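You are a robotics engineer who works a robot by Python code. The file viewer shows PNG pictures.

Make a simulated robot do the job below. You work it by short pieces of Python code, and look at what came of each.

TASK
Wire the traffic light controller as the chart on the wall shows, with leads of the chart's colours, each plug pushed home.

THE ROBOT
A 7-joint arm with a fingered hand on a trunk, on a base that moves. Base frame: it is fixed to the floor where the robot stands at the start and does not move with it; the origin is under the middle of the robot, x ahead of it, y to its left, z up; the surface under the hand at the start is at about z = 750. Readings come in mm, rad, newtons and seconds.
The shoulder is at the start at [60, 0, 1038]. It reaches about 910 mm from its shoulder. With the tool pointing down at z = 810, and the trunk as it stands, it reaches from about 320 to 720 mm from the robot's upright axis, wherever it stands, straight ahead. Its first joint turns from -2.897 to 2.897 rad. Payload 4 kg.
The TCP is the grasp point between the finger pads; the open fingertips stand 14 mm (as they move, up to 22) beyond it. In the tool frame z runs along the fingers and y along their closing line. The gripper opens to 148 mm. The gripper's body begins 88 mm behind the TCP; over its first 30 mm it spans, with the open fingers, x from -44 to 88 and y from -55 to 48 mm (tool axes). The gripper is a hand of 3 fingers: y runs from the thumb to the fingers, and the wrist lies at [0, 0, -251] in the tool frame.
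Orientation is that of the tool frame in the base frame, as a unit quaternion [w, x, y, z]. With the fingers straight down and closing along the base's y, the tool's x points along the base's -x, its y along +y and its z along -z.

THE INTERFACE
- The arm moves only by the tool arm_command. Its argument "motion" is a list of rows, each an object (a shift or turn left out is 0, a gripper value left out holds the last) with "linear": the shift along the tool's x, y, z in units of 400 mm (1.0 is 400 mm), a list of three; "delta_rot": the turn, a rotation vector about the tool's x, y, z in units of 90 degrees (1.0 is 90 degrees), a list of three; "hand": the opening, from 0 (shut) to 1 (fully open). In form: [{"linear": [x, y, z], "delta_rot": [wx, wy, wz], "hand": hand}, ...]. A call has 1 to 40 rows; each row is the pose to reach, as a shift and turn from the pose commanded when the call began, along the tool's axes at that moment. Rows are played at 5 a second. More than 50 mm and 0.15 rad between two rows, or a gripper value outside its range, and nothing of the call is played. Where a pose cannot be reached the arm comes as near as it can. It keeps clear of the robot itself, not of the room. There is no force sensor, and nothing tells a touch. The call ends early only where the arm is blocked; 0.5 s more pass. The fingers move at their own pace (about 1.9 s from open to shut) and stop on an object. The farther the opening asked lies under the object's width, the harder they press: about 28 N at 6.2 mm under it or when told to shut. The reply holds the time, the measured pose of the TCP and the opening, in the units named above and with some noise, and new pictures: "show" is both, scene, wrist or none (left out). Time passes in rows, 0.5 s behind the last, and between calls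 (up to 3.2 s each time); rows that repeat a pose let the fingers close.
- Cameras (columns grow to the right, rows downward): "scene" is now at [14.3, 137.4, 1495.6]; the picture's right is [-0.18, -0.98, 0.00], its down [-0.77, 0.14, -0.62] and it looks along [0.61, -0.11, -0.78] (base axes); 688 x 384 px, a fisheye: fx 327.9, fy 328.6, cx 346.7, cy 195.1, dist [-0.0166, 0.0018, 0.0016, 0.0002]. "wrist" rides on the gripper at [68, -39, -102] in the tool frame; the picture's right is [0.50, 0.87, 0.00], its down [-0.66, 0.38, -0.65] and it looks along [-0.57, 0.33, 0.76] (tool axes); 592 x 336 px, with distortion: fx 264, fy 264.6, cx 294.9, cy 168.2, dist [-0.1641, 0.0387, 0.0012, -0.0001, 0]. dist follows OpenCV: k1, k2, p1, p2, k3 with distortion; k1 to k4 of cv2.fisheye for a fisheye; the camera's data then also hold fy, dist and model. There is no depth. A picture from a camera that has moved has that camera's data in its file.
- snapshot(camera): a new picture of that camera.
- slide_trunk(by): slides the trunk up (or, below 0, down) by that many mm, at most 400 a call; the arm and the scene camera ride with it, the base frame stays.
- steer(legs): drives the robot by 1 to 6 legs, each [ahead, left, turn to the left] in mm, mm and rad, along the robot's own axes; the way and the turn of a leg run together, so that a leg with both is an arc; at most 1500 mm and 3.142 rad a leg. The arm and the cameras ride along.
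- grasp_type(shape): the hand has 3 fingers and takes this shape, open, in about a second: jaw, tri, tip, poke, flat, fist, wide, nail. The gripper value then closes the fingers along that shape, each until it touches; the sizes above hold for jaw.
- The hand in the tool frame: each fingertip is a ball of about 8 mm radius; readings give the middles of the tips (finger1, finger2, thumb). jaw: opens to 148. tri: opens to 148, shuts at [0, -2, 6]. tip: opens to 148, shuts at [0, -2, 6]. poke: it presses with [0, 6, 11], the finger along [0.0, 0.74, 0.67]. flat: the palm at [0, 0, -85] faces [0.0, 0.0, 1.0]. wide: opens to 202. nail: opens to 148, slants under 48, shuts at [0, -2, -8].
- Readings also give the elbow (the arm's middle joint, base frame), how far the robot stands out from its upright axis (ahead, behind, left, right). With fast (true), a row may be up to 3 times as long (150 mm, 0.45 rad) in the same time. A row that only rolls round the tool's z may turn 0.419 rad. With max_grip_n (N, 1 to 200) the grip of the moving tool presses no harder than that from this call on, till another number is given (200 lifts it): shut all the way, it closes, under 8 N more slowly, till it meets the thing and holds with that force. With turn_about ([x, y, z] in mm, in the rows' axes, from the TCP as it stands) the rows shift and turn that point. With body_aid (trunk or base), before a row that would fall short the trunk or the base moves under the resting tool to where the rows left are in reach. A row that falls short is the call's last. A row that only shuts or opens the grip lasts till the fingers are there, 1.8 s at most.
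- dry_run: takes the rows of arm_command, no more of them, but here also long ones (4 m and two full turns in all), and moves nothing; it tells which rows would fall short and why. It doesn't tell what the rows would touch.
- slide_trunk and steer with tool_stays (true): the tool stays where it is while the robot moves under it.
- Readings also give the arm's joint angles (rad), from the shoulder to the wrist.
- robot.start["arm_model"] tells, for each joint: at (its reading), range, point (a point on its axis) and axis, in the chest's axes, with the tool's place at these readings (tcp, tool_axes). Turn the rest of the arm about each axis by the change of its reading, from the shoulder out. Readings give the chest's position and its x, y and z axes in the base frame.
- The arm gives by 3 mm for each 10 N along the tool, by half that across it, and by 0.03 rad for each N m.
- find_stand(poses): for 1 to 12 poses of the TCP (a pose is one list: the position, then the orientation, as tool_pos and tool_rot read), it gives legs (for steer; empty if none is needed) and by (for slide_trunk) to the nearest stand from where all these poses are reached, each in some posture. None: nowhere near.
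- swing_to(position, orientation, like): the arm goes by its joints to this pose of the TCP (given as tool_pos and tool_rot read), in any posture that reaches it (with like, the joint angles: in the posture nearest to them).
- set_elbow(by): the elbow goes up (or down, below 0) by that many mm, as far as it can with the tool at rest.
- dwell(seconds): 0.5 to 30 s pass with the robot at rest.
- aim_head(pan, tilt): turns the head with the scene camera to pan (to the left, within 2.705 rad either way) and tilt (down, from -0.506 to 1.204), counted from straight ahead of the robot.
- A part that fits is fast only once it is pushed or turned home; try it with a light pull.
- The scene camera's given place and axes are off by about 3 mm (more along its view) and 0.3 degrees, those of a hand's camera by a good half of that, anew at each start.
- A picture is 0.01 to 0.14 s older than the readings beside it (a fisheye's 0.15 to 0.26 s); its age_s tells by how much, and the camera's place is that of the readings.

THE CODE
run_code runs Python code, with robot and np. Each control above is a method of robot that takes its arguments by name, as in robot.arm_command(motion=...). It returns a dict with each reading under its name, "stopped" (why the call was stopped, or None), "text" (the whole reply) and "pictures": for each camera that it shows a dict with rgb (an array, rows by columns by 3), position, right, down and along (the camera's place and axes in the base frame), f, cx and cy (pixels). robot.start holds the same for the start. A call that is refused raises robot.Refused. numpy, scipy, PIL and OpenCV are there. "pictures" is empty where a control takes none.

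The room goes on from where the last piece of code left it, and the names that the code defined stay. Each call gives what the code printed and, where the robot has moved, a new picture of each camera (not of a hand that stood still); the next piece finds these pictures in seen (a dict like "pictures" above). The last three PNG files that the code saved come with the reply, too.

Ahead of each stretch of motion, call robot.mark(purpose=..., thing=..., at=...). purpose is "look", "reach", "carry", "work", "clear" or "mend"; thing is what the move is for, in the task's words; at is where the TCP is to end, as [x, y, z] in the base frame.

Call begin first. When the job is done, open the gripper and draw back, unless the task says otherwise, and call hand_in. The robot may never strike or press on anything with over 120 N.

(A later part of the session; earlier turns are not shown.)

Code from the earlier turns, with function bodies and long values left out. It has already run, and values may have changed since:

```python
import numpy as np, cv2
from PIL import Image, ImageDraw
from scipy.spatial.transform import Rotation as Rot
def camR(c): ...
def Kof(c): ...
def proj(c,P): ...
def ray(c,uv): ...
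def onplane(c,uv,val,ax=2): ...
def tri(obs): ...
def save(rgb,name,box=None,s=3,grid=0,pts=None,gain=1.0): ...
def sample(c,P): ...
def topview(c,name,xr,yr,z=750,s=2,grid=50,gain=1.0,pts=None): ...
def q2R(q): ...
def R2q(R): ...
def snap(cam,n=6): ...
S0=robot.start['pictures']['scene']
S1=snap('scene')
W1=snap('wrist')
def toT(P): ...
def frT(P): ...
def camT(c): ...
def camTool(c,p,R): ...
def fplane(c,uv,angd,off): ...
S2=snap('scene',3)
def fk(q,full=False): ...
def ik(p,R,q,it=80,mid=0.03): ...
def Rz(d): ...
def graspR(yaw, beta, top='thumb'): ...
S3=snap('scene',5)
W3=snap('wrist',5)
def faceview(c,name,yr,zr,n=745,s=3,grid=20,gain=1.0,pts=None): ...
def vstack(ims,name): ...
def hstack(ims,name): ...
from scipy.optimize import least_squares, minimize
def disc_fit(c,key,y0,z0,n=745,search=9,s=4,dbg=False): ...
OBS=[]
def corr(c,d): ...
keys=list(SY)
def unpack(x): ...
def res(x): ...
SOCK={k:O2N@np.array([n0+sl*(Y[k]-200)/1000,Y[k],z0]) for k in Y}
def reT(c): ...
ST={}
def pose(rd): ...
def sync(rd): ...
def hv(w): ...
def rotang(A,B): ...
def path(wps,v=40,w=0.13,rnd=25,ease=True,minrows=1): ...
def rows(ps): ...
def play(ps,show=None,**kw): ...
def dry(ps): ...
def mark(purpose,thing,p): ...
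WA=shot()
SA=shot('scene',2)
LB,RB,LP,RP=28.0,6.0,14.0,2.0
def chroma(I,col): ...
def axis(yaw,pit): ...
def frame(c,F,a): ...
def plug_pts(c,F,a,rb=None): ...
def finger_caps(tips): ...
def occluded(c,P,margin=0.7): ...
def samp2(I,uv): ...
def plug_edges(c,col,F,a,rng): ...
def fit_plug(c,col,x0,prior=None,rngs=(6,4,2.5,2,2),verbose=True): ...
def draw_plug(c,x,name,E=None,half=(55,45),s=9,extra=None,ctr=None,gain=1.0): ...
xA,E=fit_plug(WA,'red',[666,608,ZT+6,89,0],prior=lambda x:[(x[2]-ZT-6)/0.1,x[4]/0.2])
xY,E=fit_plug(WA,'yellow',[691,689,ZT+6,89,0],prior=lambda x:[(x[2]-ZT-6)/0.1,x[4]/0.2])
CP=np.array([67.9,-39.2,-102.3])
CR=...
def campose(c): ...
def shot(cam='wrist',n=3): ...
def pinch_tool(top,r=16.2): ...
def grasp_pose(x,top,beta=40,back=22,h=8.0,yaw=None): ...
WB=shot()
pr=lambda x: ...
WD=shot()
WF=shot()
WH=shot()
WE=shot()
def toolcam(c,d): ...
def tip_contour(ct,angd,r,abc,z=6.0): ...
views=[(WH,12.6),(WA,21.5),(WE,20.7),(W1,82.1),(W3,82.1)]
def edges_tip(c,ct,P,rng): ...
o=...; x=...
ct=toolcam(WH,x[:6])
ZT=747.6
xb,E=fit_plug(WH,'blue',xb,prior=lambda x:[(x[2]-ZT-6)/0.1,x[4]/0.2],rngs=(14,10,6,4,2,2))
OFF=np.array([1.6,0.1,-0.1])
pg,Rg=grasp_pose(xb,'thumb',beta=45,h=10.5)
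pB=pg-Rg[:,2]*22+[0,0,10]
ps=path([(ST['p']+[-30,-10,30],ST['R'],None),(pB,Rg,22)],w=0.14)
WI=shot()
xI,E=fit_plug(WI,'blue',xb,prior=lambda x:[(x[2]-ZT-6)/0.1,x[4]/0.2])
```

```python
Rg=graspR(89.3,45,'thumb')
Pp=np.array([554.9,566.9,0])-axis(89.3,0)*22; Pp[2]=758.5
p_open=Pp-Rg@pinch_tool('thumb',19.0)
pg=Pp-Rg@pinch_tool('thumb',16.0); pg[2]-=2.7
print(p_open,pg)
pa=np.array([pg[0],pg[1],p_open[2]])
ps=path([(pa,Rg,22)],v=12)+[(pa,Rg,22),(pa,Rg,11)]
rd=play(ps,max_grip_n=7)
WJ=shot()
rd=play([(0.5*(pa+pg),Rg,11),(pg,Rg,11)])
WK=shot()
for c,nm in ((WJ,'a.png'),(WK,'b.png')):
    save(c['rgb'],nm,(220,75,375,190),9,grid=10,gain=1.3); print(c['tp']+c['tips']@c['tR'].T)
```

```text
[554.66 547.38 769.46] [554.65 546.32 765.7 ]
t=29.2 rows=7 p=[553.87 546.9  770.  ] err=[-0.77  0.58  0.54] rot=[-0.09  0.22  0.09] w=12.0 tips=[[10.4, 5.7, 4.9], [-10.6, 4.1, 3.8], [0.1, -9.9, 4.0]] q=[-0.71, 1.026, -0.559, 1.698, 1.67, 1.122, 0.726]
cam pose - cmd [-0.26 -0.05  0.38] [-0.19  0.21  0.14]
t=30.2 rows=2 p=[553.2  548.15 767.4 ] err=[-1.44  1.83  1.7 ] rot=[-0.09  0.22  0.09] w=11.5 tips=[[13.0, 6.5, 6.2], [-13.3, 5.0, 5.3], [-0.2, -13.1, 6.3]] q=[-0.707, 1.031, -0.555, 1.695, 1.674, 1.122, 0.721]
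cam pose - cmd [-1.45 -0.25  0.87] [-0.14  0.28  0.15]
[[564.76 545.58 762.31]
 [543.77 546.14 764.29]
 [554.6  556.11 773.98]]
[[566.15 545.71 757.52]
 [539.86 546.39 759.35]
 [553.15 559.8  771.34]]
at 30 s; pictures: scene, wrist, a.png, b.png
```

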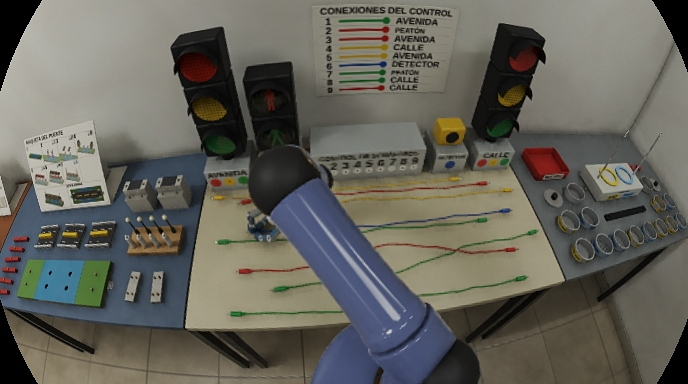

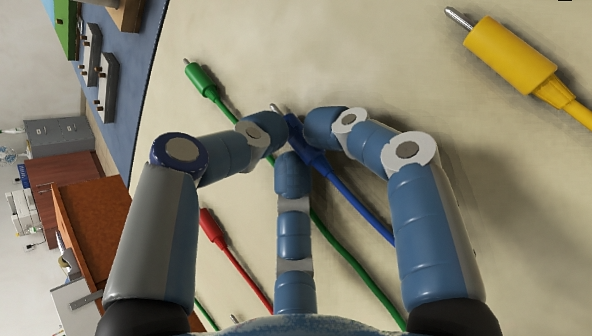

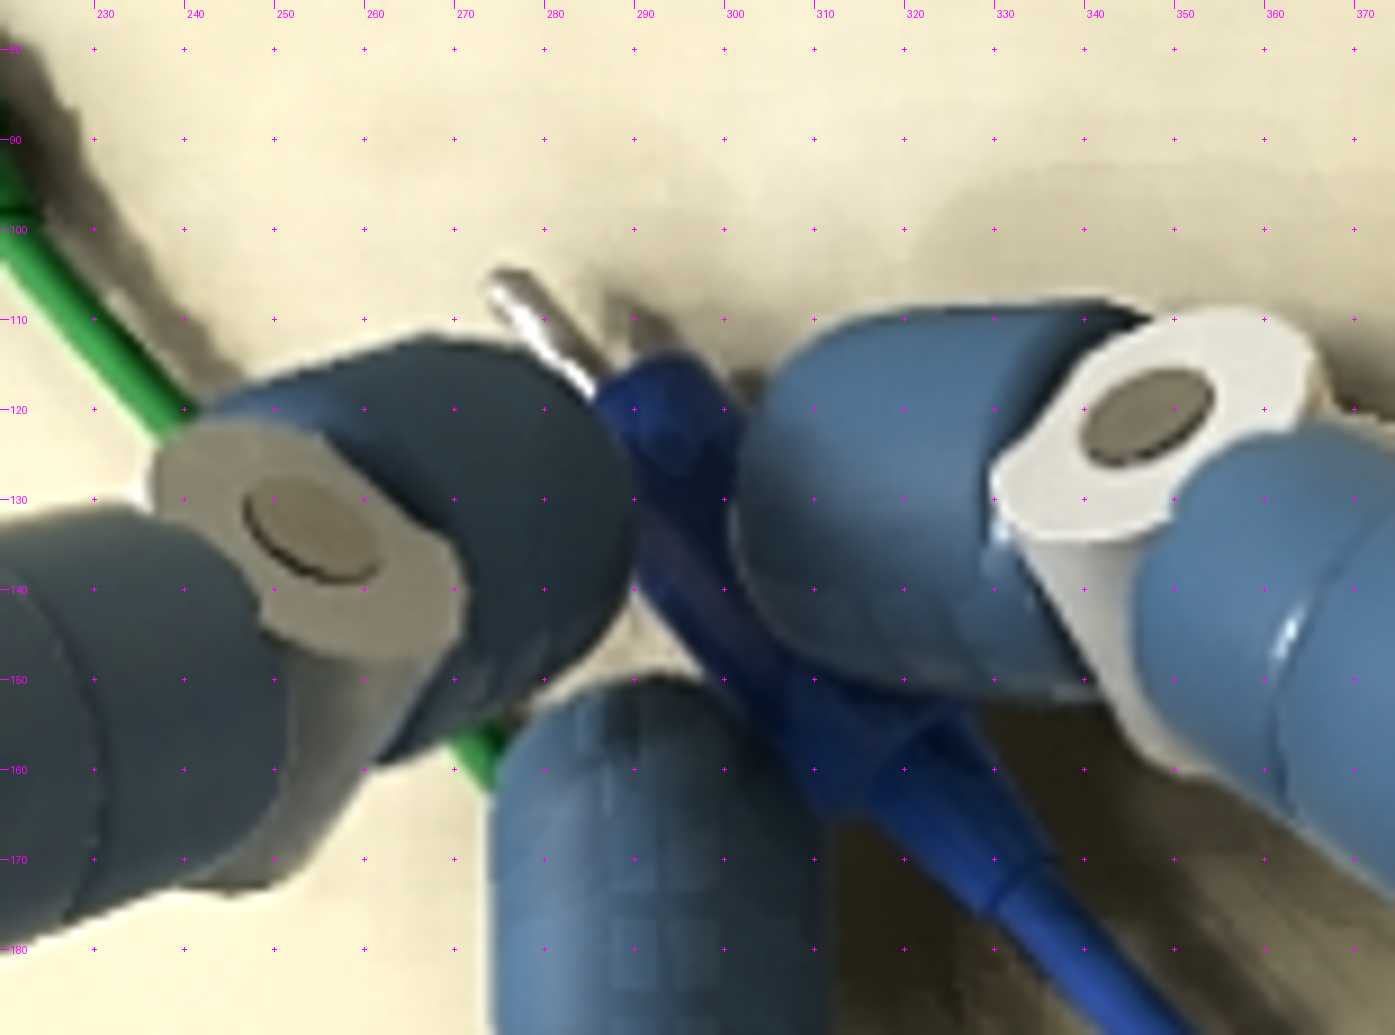

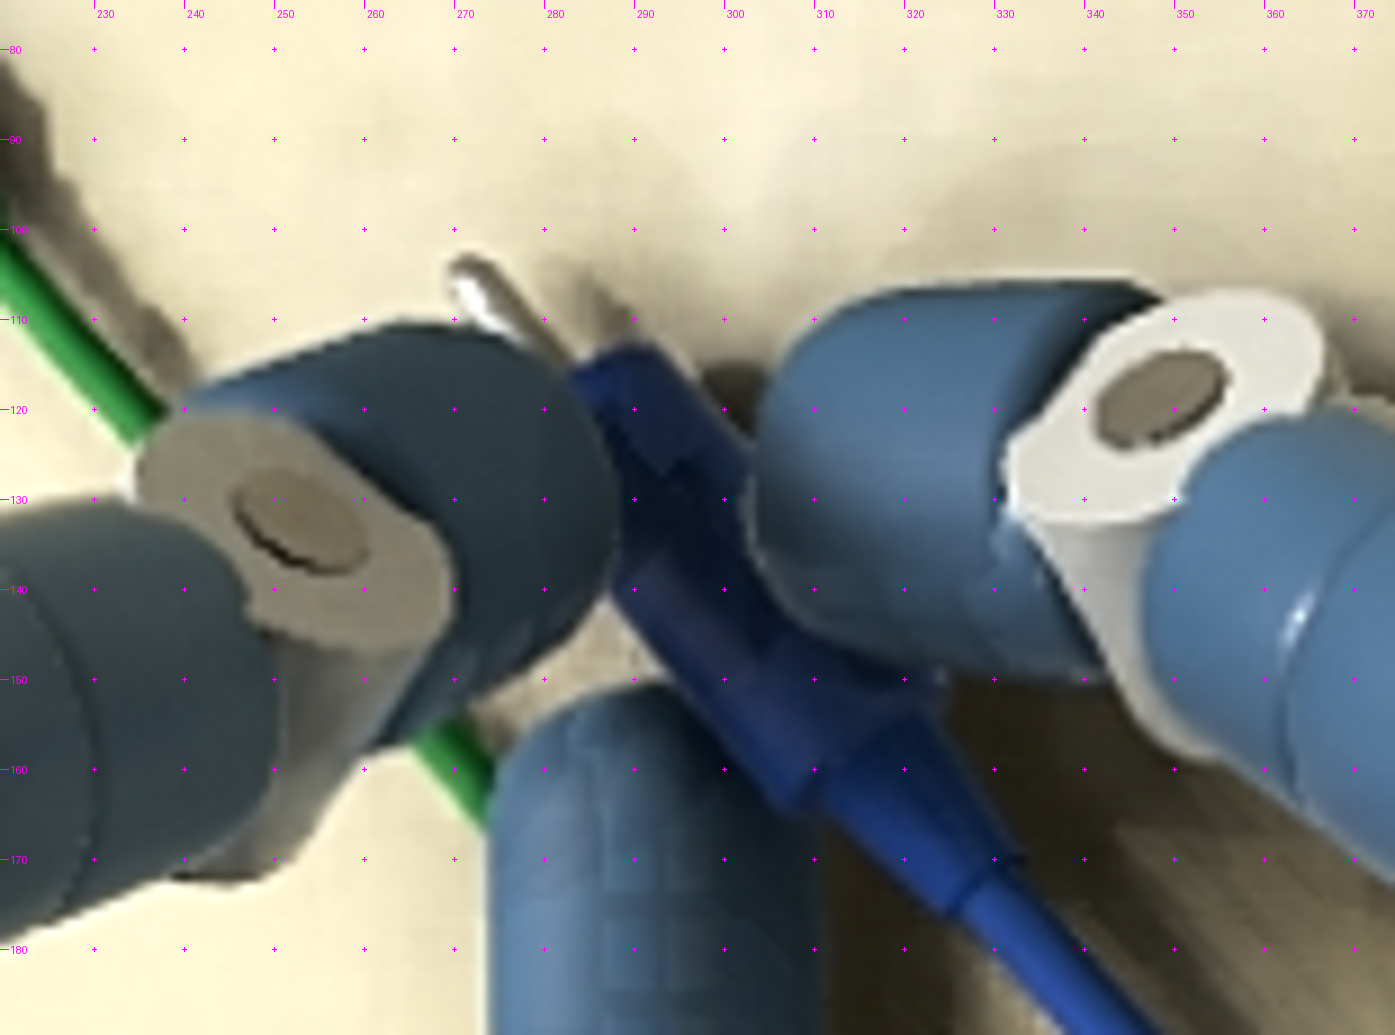

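```python
mark('carry','blue lead, left plug',pg+[0,0,45])
rd=play([(pg+[0,0,z],Rg,11) for z in (3,8,15,23,31,39,45)])
WL=shot()
save(WL['rgb'],'a.png',(220,75,375,190),9,grid=10,gain=1.3)
```

```text
t=32.1 rows=7 p=[553.99 548.33 809.7 ] err=[-0.66  2.01 -1.  ] rot=[-0.18  0.1   0.04] w=11.0 tips=[[11.7, 6.7, 6.1], [-12.5, 5.9, 6.3], [-0.2, -13.1, 6.3]] q=[-0.728, 0.93, -0.579, 1.726, 1.599, 1.124, 0.794]
cam pose - cmd [-0.56  1.02 -0.85] [-0.21  0.31  0.17]
at 32 s; pictures: scene, wrist, a.png
```

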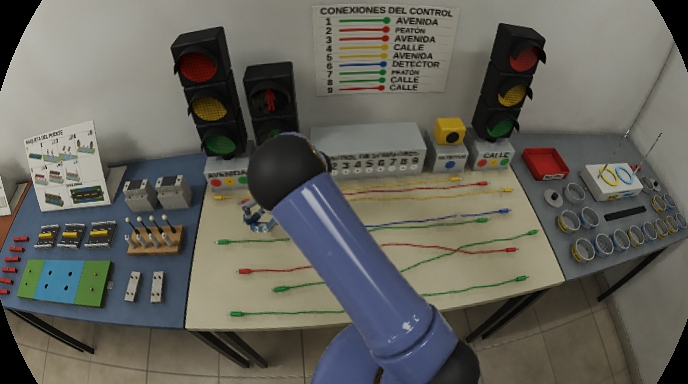

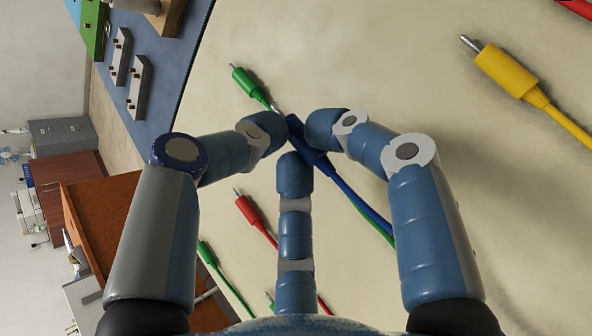

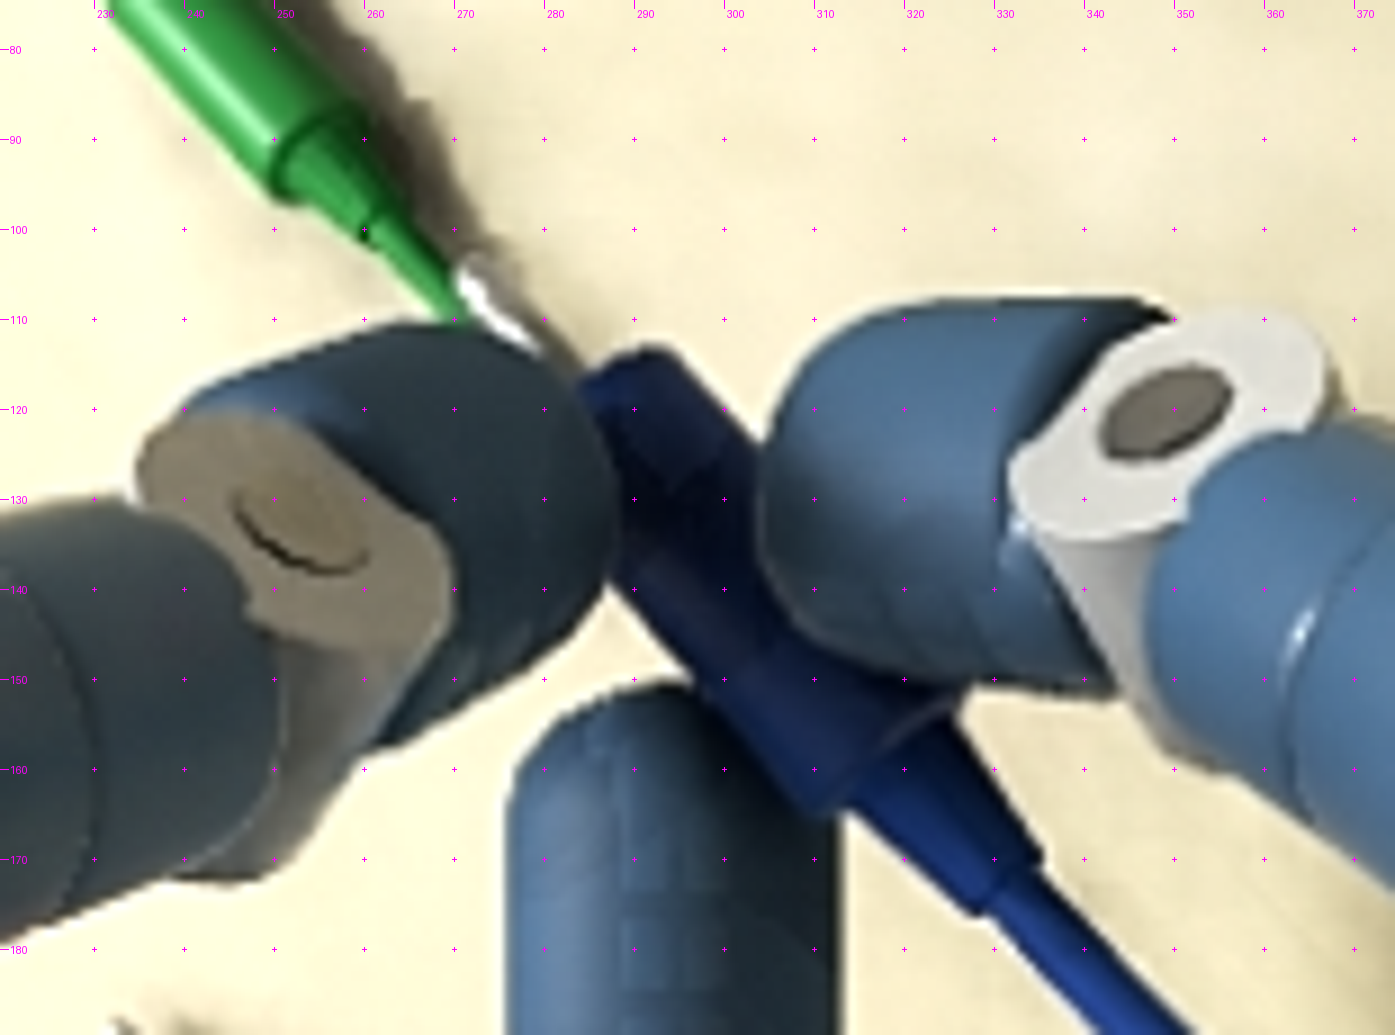

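```python
def inhand_prior(c,top='thumb',beta=45,sl=0.4,sh=1.0,h0=3.8):
    tips=c['tips']; side=[0,1] if top=='thumb' else [1,2]
    r=np.mean([np.hypot(*tips[i][:2]) for i in side]); Pm=c['tp']+c['tR']@pinch_tool(top,r)
    G=c['tR']@graspR(0,beta,top).T   # columns: nominal pin dir, left, up
    def pr(x):
        a=axis(x[3],x[4]); X=x[:3]+a*((Pm-x[:3])@a); d=(X-Pm)@G
        return [d[1]/sl,(d[2]+h0)/sh,np.degrees(a@G[:,1])/6,np.degrees(a@G[:,2])/8]
    def rep(x):
        a=axis(x[3],x[4]); s=(x[:3]-Pm)@a; d=(x[:3]-a*s-Pm)@G
        print(f'in hand: front {s:.1f} ahead of pinch, lat {d[1]:.1f}, up {d[2]:.1f}, yaw {np.degrees(a@G[:,1]):.1f}, pitch {np.degrees(a@G[:,2]):.1f}')
    F=Pm+G@[22,0,-h0]; x0=np.r_[F,np.degrees(np.arctan2(G[1,0],G[0,0])),np.degrees(np.arcsin(G[2,0]))]
    return pr,rep,x0
pr,rep,x0=inhand_prior(WL)
xL,E=fit_plug(WL,'blue',x0,prior=pr); rep(xL)
draw_plug(WL,xL,'a.png',E,half=(55,45),s=11,gain=1.5,ctr=(300,135))
def held(c,x): return c['tR'].T@(x[:3]-c['tp']), c['tR'].T@axis(x[3],x[4])
def rot_between(a,b):
    v=np.cross(a,b); s=np.linalg.norm(v)
    return np.eye(3) if s<1e-9 else Rot.from_rotvec(v/s*np.arctan2(s,a@b)).as_matrix()
def insert_pose(Ft,at,S,gap,R0):
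    R=rot_between(R0@at,np.array([1.,0,0]))@R0
    return S-np.array([LP+gap,0,0])-R@Ft,R
Ft,at=held(WL,xL)
pI,RI=insert_pose(Ft,at,SOCK['s6'],16,graspR(0,45,'thumb'))
print(pI)
ps=path([(np.array([560,520,830]),Rg,11),(np.array([590,300,835]),graspR(35,45),11),(pI+[-25,0,15],RI,11),(pI,RI,11)],v=24,w=0.08,rnd=40); dry(ps)
```

```text
plug [554.74 568.82 796.05  88.39  -1.35  -0.01] sd [1.01 0.68 1.85 2.61 4.82 0.22] n [9, 7, 0] rms 0.18
in hand: front 22.2 ahead of pinch, lat -0.1, up -4.2, yaw -1.1, pitch -1.1
[672.86 181.86 799.47]
24 rows; every row is in reach
fingertips at the last pose, as now bent (base frame): [[690.0, -71.0, 791.0], [699.0, -48.0, 792.0], [707.0, -64.0, 806.0]]
at 32 s; pictures: scene, wrist, a.png
```

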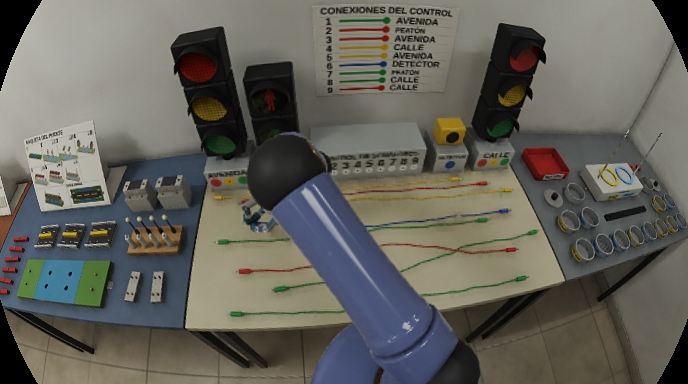

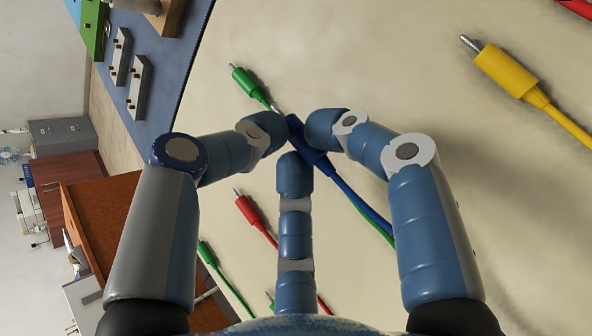

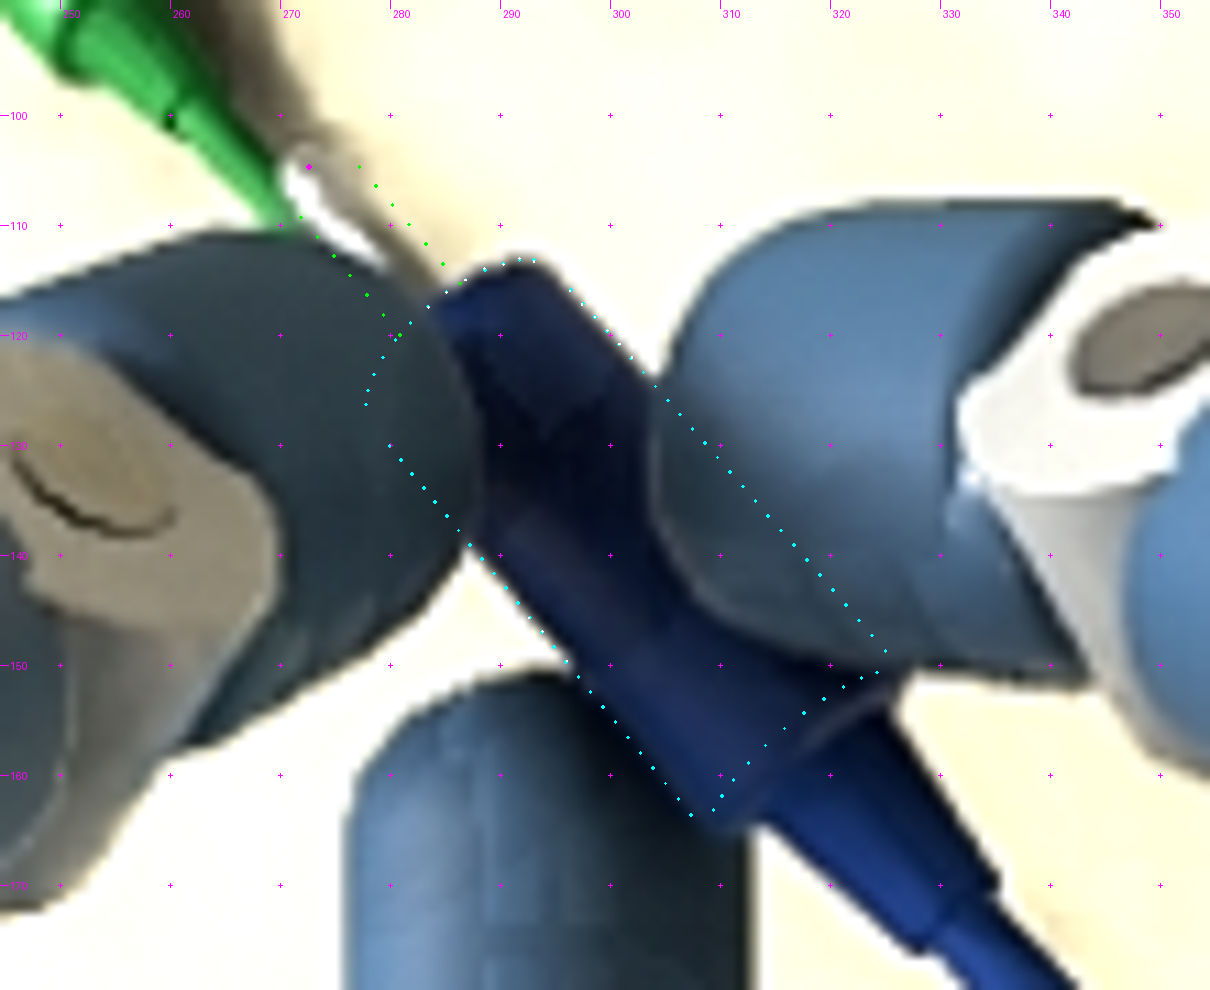

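```python
mark('carry','blue lead, left plug to socket 6',pI)
rd=play(ps)
WM=shot()
save(WM['rgb'],'a.png',(200,50,375,190),8,grid=10,gain=1.3)
```

```text
t=37.5 rows=24 p=[674.17 183.93 799.7 ] err=[1.31 2.07 0.23] rot=[-0.06 -0.14  0.15] w=11.0 tips=[[11.7, 6.7, 6.1], [-11.2, 6.6, 5.9], [-0.2, -13.1, 6.3]] q=[-0.508, 0.922, -0.757, 2.051, 2.477, 0.691, 0.97]
cam pose - cmd [0.39 0.94 1.36] [-0.03 -0.17  0.45]
at 37 s; pictures: scene, wrist, a.png
```

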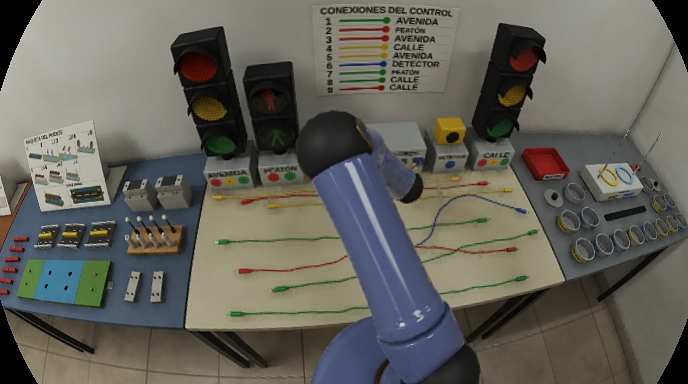

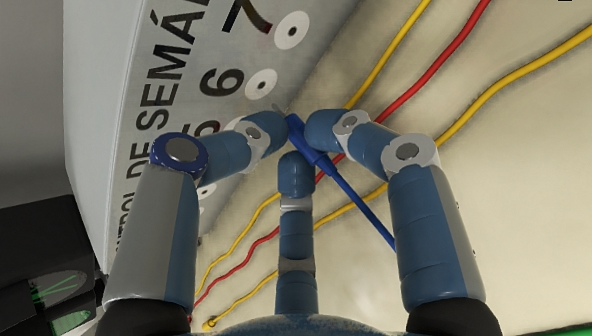

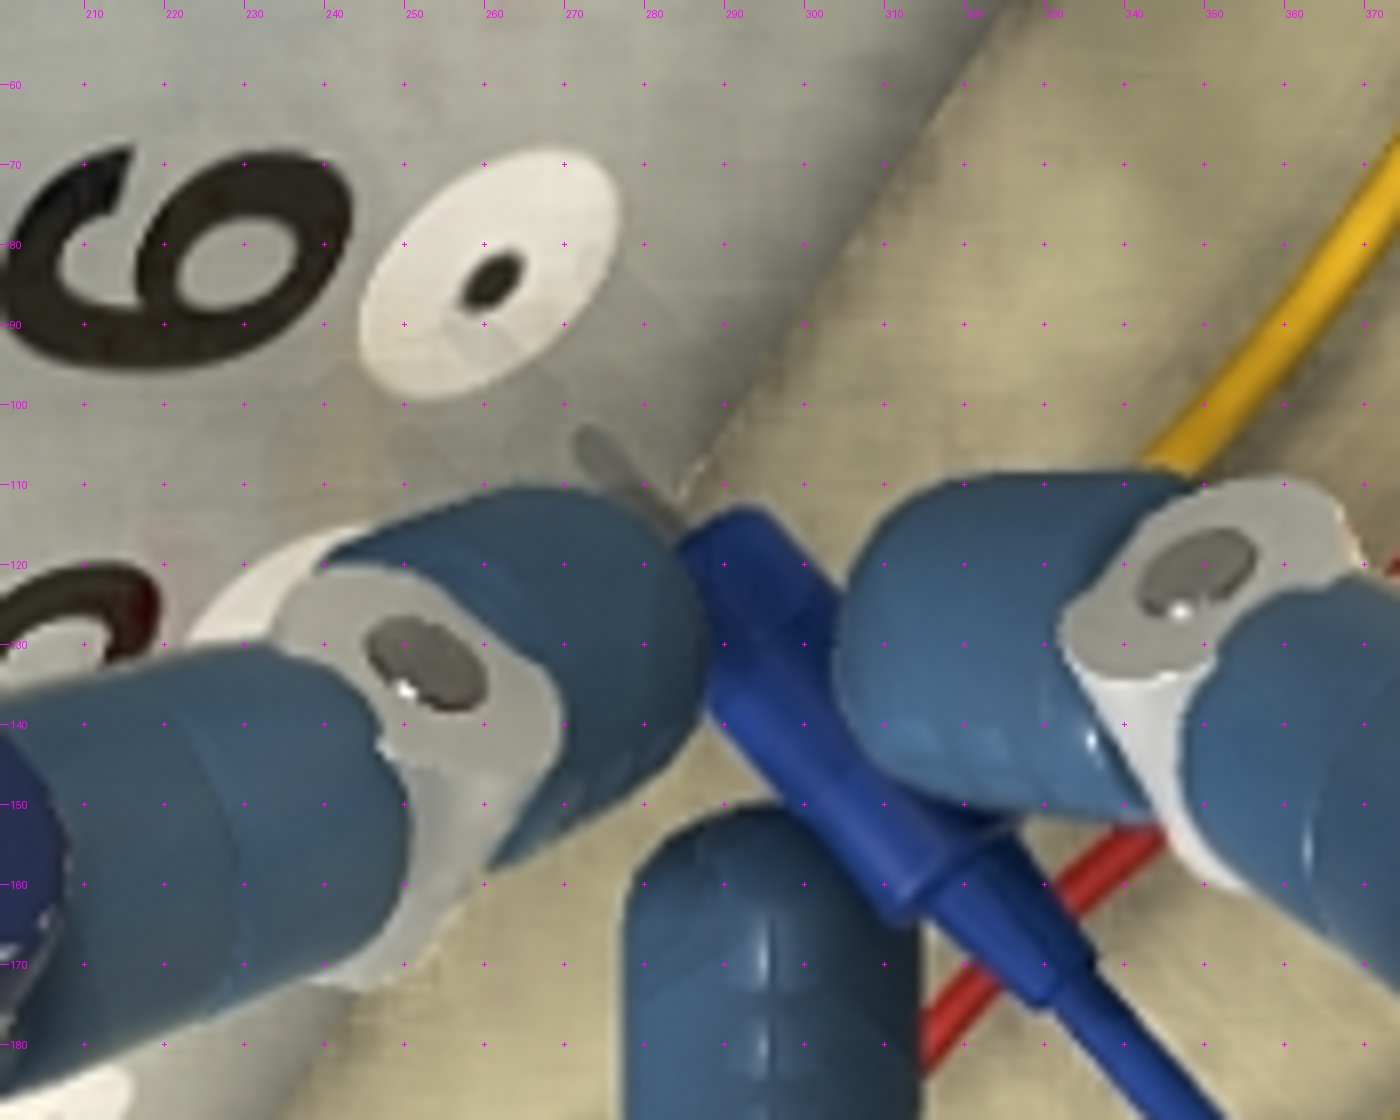

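```python
lib5=r'''
def disc_edges(c,key,S,r0,rng=4):
    th=np.linspace(0,2*np.pi,48,endpoint=False); U=np.stack([0*th,np.cos(th),np.sin(th)],1)
    P=S+U*r0; uv=proj(c,P); tg=np.roll(uv,-1,0)-np.roll(uv,1,0); nr=np.stack([tg[:,1],-tg[:,0]],1); nr/=np.linalg.norm(nr,axis=1)[:,None]
    nr*=np.sign(((uv-uv.mean(0))*nr).sum(1))[:,None]
    ts=np.arange(-rng-1,rng+1.01,.25); I=samp2(np.asarray(c['rgb'],np.float32),uv[:,None]+nr[:,None]*ts[None,:,None])
    col=None if key[0]=='s' else {'r':'red','y':'yellow','g':'green','t':'blue'}[key[-1]]
    Fv=I.sum(2)/255 if col is None else chroma(I,col)
    g=Fv[:,:-8]-Fv[:,8:]; k=g.argmax(1); ok=(g.max(1)>0.15)&~occluded(c,P,1.5)
    H,W=c['rgb'].shape[:2]; ok&=(uv[:,0]>rng+2)&(uv[:,1]>rng+2)&(uv[:,0]<W-rng-2)&(uv[:,1]<H-rng-2)
    gg=np.linalg.norm(I[:,:-4]-I[:,4:],axis=2); t2=ts[2:-2]
    wgt=np.exp(-0.5*((t2[None]-ts[k+4][:,None])/1.2)**2)*gg**2+1e-9; t=(wgt*t2).sum(1)/wgt.sum(1)
    return uv+nr*t[:,None],ok
RD={'s':12.0,'c':18.0}
def fit_disc(c,key,S,verbose=True):
    """centre on the plane n=S[0], and radius"""
    r0=RD['s' if key[0]=='s' else 'c']; x=np.array([S[1],S[2],r0])
    for rng in (7,4,2.5):
        E,ok=disc_edges(c,key,np.r_[S[0],x[:2]],x[2],rng)
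        if ok.sum()<14: return None
        Q=onplane(c,E[ok],S[0],0)[:,1:]
        o=least_squares(lambda x:np.r_[np.linalg.norm(Q-x[:2],axis=1)-x[2],(x[2]-r0)*0.1],x,loss='cauchy',f_scale=0.25); x=o.x
    if verbose: print(key,'y,z,r',x,'n',int(ok.sum()),'mad',round(float(np.median(abs(o.fun))),2))
    return np.r_[S[0],x[:2]],x[2],int(ok.sum())
'''
open('lib5.py','w').write(lib5); exec(lib5)
for k in ['s6','s7','s4']: fit_disc(WM,k,SOCK[k])
for nm,c,ks in [('WA',WA,['Ar','Pg']),('WB',WB,['Ar','Ag']),('WD',WD,['Ar','Ag','Pr']),('WF',WF,['Ar','Ag']),('WE',WE,['Ar','Ag']),('WH',WH,['Ag','Pr'])]:
    print(nm)
    for k in ks: fit_disc(c,k,SOCK[k])
pr,rep,x0=inhand_prior(WM)
xM,E=fit_plug(WM,'blue',x0,prior=pr); rep(xM)
draw_plug(WM,xM,'a.png',E,half=(60,55),s=10,gain=1.3,ctr=(295,125))
faceview(WM,'b.png',(120,260),(740,860),n=724.7,s=7,grid=10)
```

```text
s6 y,z,r [180.5  786.95  11.37] n 48 mad 0.05
s7 y,z,r [144.49 787.1   11.39] n 48 mad 0.04
WA
Ar y,z,r [692.56 784.8   17.7 ] n 48 mad 0.07
Pg y,z,r [451.79 786.14  17.67] n 32 mad 0.03
WB
Ar y,z,r [690.04 786.23  17.71] n 48 mad 0.06
Ag y,z,r [597.17 786.84  17.71] n 16 mad 0.03
WD
Ar y,z,r [689.11 785.69  17.62] n 48 mad 0.07
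WF
Ar y,z,r [689.67 785.72  17.69] n 48 mad 0.06
Ag y,z,r [596.82 786.01  17.72] n 19 mad 0.03
WE
Ar y,z,r [689.57 786.51  17.63] n 48 mad 0.06
Ag y,z,r [596.89 787.13  17.58] n 18 mad 0.04
WH
Ag y,z,r [598.05 785.41  17.76] n 15 mad 0.04
Pr y,z,r [502.11 785.78  17.56] n 19 mad 0.04
plug [695.13 182.7  786.59   0.29  -1.6   -0.1 ] sd [0.7  1.04 1.85 2.63 4.88 0.22] n [8, 7, 0] rms 0.31
in hand: front 22.3 ahead of pinch, lat -0.2, up -4.7, yaw -1.2, pitch -2.9
at 37 s; pictures: a.png, b.png
```

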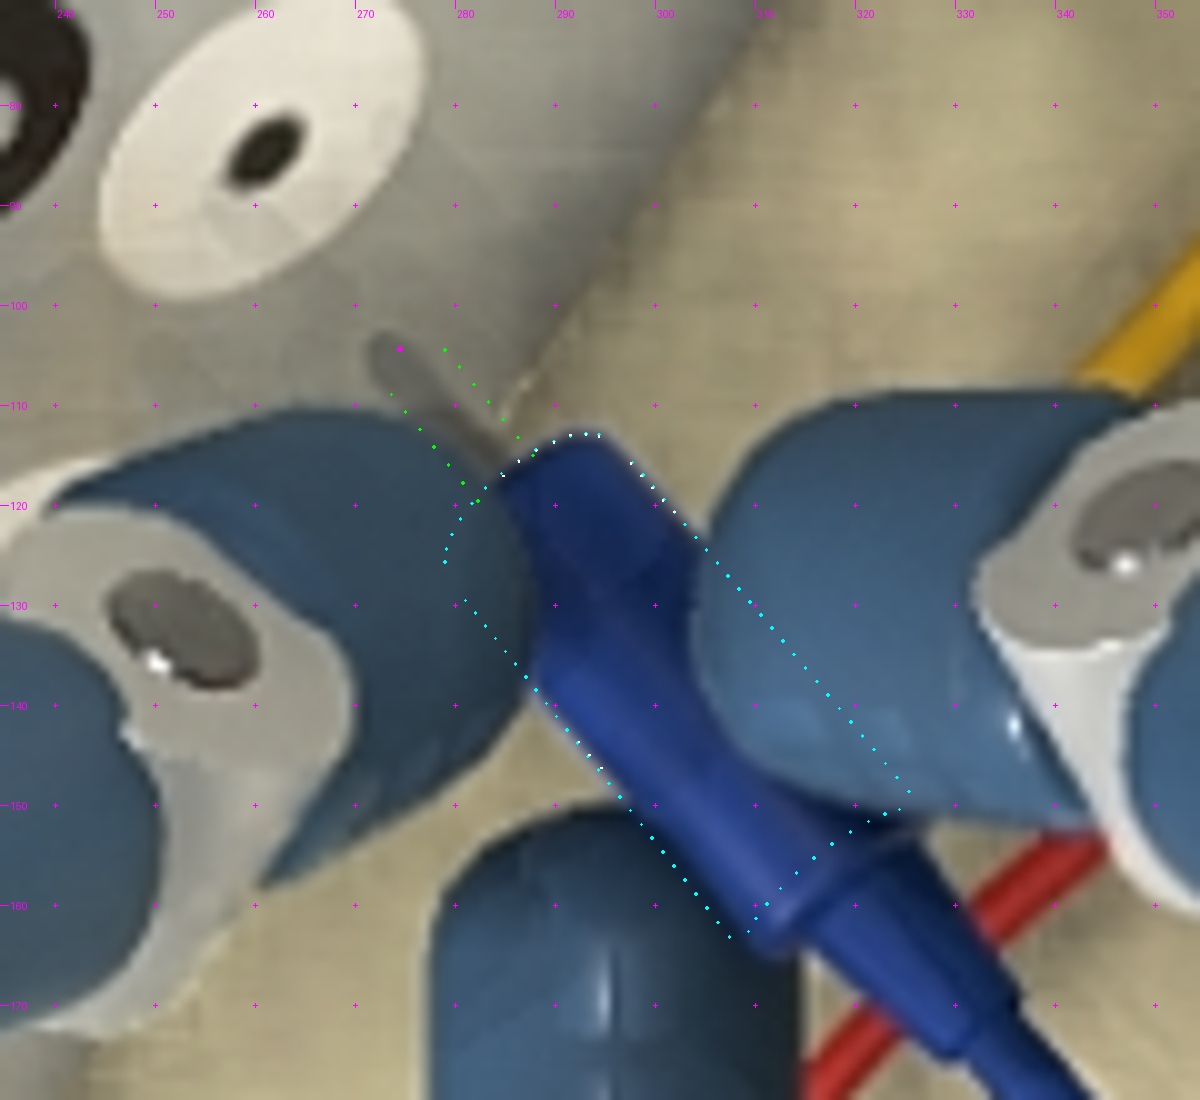

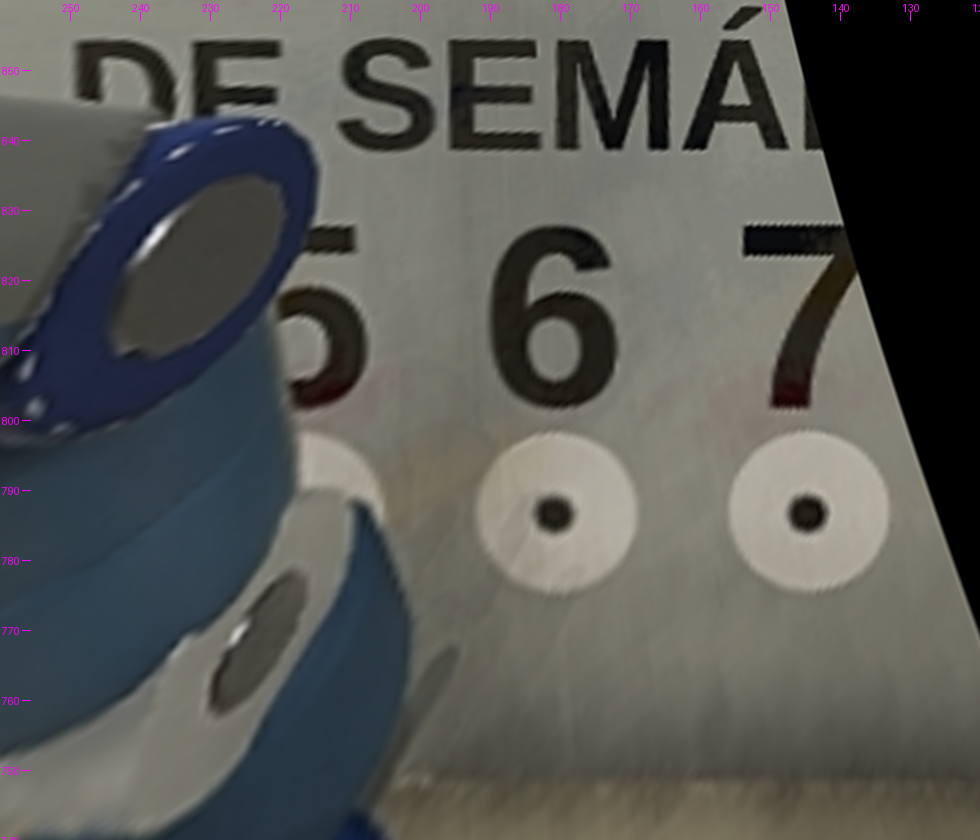

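```python
RD={'s':11.3,'c':17.6}
BAV={}   # name -> dict(c, obs{key:(uv,r*/dist)}, table edge pts)
def addview(nm,c,ks,edge=None,n=724.7,quiet=True):
    ob={}
    for k in ks:
        S=SOCK[k].copy(); r_=fit_disc(c,k,S,verbose=not quiet)
        if r_ is None: continue
        ob[k]=(proj(c,r_[0])[0], r_[1]/(S[0]-c['position'][0]), r_[2])
    BAV[nm]=dict(c=c,ob=ob,pl=[])
for nm,c,ks in [('WA',WA,['Ar','Pg']),('WB',WB,['Ar','Ag']),('WD',WD,['Ar','Ag','Pr']),('WF',WF,['Ar','Ag']),('WE',WE,['Ar','Ag']),('WH',WH,['Ag','Pr']),('WM',WM,['s6','s7']),('WI',WI,[]),('WJ',WJ,[]),('WK',WK,[]),('WL',WL,[])]:
    addview(nm,c,ks)
if 'rp' not in WA: WA['rp']=toT([782.5,261.1,838.0])
# plugs lying still, seen in several views
def addplug(nm,pid,col,x0):
    c=BAV[nm]['c']; x,E=fit_plug(c,col,x0,prior=lambda x:[(x[2]-ZT-6)/0.1,x[4]/0.2],rngs=(10,6,4,2,2),verbose=False)
    BAV[nm]['pl'].append((pid,proj(c,x[:3])[0],proj(c,x[:3]-axis(x[3],0)*LB)[0])); print(nm,pid,x)
for nm in ['WD','WH']: addplug(nm,'B','blue',xb)
addplug('WI','B','blue',xI)
for nm in ['WI','WJ','WK','WL']: addplug(nm,'Y2','yellow',[641,526,ZT+6,88,0]); addplug(nm,'G1','green',[529,664,ZT+6,88,0])
for nm in ['WA','WB']: addplug(nm,'R1','red',xA); addplug(nm,'Y1','yellow',xY)
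```

```text
WD B [556.09 566.33 753.59  89.39  -0.03   0.14]
WH B [555.14 566.86 753.59  89.46  -0.03   0.17]
WI B [553.56 566.64 753.6   88.86  -0.     0.04]
WI Y2 [639.42 521.59 753.62  88.85   0.     0.27]
WI G1 [524.7  663.24 753.6   89.2    0.05  -0.13]
WJ Y2 [639.88 521.94 753.61  88.97  -0.03   0.39]
WJ G1 [525.84 662.75 753.6   89.43   0.06  -0.04]
WK Y2 [638.76 522.42 753.6   88.9   -0.03   0.35]
WK G1 [524.7  663.34 753.6   89.3    0.07  -0.05]
WL Y2 [640.15 522.35 753.59  88.92  -0.01   0.09]
WL G1 [526.54 662.45 753.6   89.22   0.04  -0.22]
WA R1 [664.06 604.3  753.6   90.1   -0.01   0.08]
WA Y1 [691.2  685.32 753.6   89.93   0.02  -0.11]
WB R1 [664.86 603.2  753.6   90.06  -0.     0.12]
WB Y1 [691.95 684.34 753.6   90.27   0.03  -0.1 ]
at 37 s; pictures: none, as the robot has not moved
```

```python
FAR=[(v,k,uv) for v,k,uv in OBS]
for k in ['Ar','Ay','Ag','s4','s5','s6','s7','s8','s9','det','Cr','Cy','Cg']:
    P,sc=disc_fit(SA,k,SOCK[k][1]+3,787,n=724.7); FAR.append(('SA',k,proj(SA,P)[0]))
VF={k:camT(v) for k,v in dict(S0=S0,S1=S1,S2=S2,S3=S3,W1=W1,W3=W3).items()}; VF['SA']=SA
def run_ba(verbose=True,use_far=True):
    names=list(BAV); fv=list(VF); pids=sorted({p[0] for v in BAV.values() for p in v['pl']})
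    idx={}; x0=[]
    def add(k,v): v=np.atleast_1d(v); idx[k]=slice(len(x0),len(x0)+len(v)); x0.extend(v)
    add('face',[724,0,787]); add('Y',[SOCK[k][1] for k in keys]); add('rd',[11.3,17.6]); add('zt',754.); add('LB',28.); add('dw',np.zeros(6)); add('ds',np.zeros(6))
    for v in names+fv: add('v'+v,np.zeros(6))
    for p in pids:
        for v in BAV.values():
            for q in v['pl']:
                if q[0]==p: F=onplane(v['c'],q[1],754)[0]; B=onplane(v['c'],q[2],754)[0]
        add('p'+p,[F[0],F[1],np.arctan2(F[1]-B[1],F[0]-B[0])])
    def f(x):
        g=lambda k:x[idx[k]]; n0,sl,z0=g('face'); Yv=dict(zip(keys,g('Y'))); r=[]
        Sx=lambda k:np.array([n0+sl*(Yv[k]-200)/1000,Yv[k],z0])
        for v in names:
            B=BAV[v]; c=B['c']; d=g('v'+v); C=corr(c,g('dw')+d)
            for k,(uv,rr,nn) in B['ob'].items():
                sg=0.15 if nn>30 else 0.4
                r+=list((proj(C,Sx(k))[0]-uv)/sg); r.append((g('rd')[0 if k[0]=='s' else 1]/(Sx(k)[0]-C['position'][0])/rr-1)/(0.004 if nn>30 else 0.015))
            for pid,uf,ub in B['pl']:
                a,b,th=g('p'+pid); F=np.array([a,b,g('zt')[0]]); Bk=F-g('LB')[0]*np.array([np.cos(th),np.sin(th),0])
                r+=list((proj(C,F)[0]-uf)/0.4)+list((proj(C,Bk)[0]-ub)/0.7)
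            m=0.5*((c['rp']-c['tp'])@camR(c).T)
            r+=list((d[:3]-m)/0.5)+list(d[3:]/0.1)
        if use_far:
          CF={v:corr(VF[v],(g('ds') if v[0]=='S' else g('dw'))+g('v'+v)) for v in fv}
          for v,k,uv in FAR: r+=list((proj(CF[v],Sx(k))[0]-uv)/0.3)
        for v in fv: r+=list(g('v'+v)/([1,1,1,.2,.2,.2] if v[0]=='S' else [.8,.8,.8,.12,.12,.12]))
        r+=list(g('ds')/[2,2,4,.25,.25,.25])+list(g('dw')/[1.0,1.0,1.8,.15,.15,.15])+list((g('Y')-[SOCK[k][1] for k in keys])/20)
        Ys=np.array([Yv['s%d'%i] for i in range(1,10)]); r+=list(np.diff(Ys,2)/0.05)
        r+=[(Yv['Ar']+Yv['Ag']-2*Yv['Ay'])/0.05,(Yv['Cr']+Yv['Cg']-2*Yv['Cy'])/0.05,(Yv['Cr']-Yv['Cg']-Yv['Ar']+Yv['Ag'])/0.3]
        return np.array(r)
    o=least_squares(f,np.array(x0,float),loss='soft_l1'); sd=np.sqrt(np.diag(np.linalg.pinv(o.jac.T@o.jac))); x=o.x
    if verbose:
        for k in ['face','rd','zt','LB','dw','ds']: print(k,x[idx[k]],sd[idx[k]])
        print(dict(zip(keys,np.round(x[idx['Y']],1).tolist())),'rms',np.sqrt(np.mean(o.fun**2)))
    return {k:x[s] for k,s in idx.items()}
BA=run_ba()
print({k:v[:3] for k,v in BA.items() if k[:2]=='vW'})
```

```text
face [721.55  -1.91 790.12] [0.82 1.58 1.03]
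rd [11.06 17.27] [0.07 0.09]
zt [756.24] [1.76]
LB [27.68] [0.4]
dw [-0.27  0.59 -1.16 -0.08  0.09  0.07] [0.37 0.72 0.97 0.11 0.08 0.09]
ds [ 3.55  0.43  0.29  0.04  0.31 -0.27] [2.57 1.68 1.37 0.12 0.16 0.11]
{'Ar': 684.8, 'Ay': 639.7, 'Ag': 594.7, 'Pr': 501.5, 'Pg': 451.4, 's1': 354.9, 's2': 319.8, 's3': 284.7, 's4': 249.7, 's5': 214.6, 's6': 179.5, 's7': 144.5, 's8': 109.4, 's9': 74.4, 'det': -47.6, 'Cr': -166.0, 'Cy': -211.0, 'Cg': -256.1} rms 0.39501182141388697
{'vWA': array([-0.11, -0.34,  0.69]), 'vWB': array([ 0.24, -1.03, -0.09]), 'vWD': array([ 0.14, -1.07, -0.76]), 'vWF': array([ 0.71, -0.75, -0.67]), 'vWE': array([ 0.  , -1.22, -0.41]), 'vWH': array([ 0.31, -0.24, -0.38]), 'vWM': array([-0.19,  0.16,  1.03]), 'vWI': array([-0.22, -1.29,  0.65]), 'vWJ': array([-0.55, -0.25,  0.15]), 'vWK': array([ 0.06, -0.65, -0.67]), 'vWL': array([-0.43,  0.03,  0.19]), 'vW1': array([ 0.14,  0.37, -0.4 ]), 'vW3': array([-0.12, -0.37, -0.03])}
at 37 s; pictures: none, as the robot has not moved
```

```python
DW=BA['dw'].copy(); ZT=750.1; LB=27.6; RB=5.9; RD={'s':11.06,'c':17.27}
n0,sl,z0=BA['face']
SOCK={k:np.array([n0+sl*(y-200)/1000*0.5,y,790.1]) for k,y in zip(keys,BA['Y'])}
_shot0=shot
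def shot(cam='wrist',n=3):
    c=_shot0(cam,n)
    if cam=='wrist': return corr(c,DW)
    return corr(c,BA['ds'])
cK=corr(WK,DW); cH=corr(WH,DW)
ims=[]
for c,col,x0 in [(cK,'yellow',[640,521,756,89,0]),(cH,'blue',[555,565,756,89,0])]:
    x,E=fit_plug(c,col,x0,prior=lambda x:[(x[2]-ZT-6)/0.1,x[4]/0.2],rngs=(10,6,4,2,2))
    F=x[:3]; a=axis(x[3],x[4]); v,w,_=frame(c,F,a); s=16
    ts=np.arange(-48,18,1/s); ws=np.arange(-9,9,1/s)
    P=F+a*ts[None,:,None]+w*ws[:,None,None]
    im=Image.fromarray(np.clip(sample(c,P)*1.2,0,255).astype(np.uint8)); D=ImageDraw.Draw(im)
    for t in range(-46,18,2): D.line([(t+48)*s,0,(t+48)*s,8],fill=(255,0,255)); D.text(((t+48)*s-6,10),str(t),fill=(255,0,255))
    for q in range(-8,9,2): D.line([0,(q+9)*s,8,(q+9)*s],fill=(255,0,255)); D.text((10,(q+9)*s-5),str(q),fill=(255,0,255))
    ims.append(im)
vstack(ims,'a.png')
```

```text
plug [638.62 521.23 756.11  88.98  -0.04   0.47] sd [0.06 0.05 0.1  0.19 0.2  0.08] n [52, 13, 11] rms 0.38
plug [555.41 565.47 756.1   89.33  -0.02   0.24] sd [0.08 0.08 0.1  0.28 0.2  0.08] n [52, 13, 9] rms 0.32
at 37 s; pictures: a.png
```

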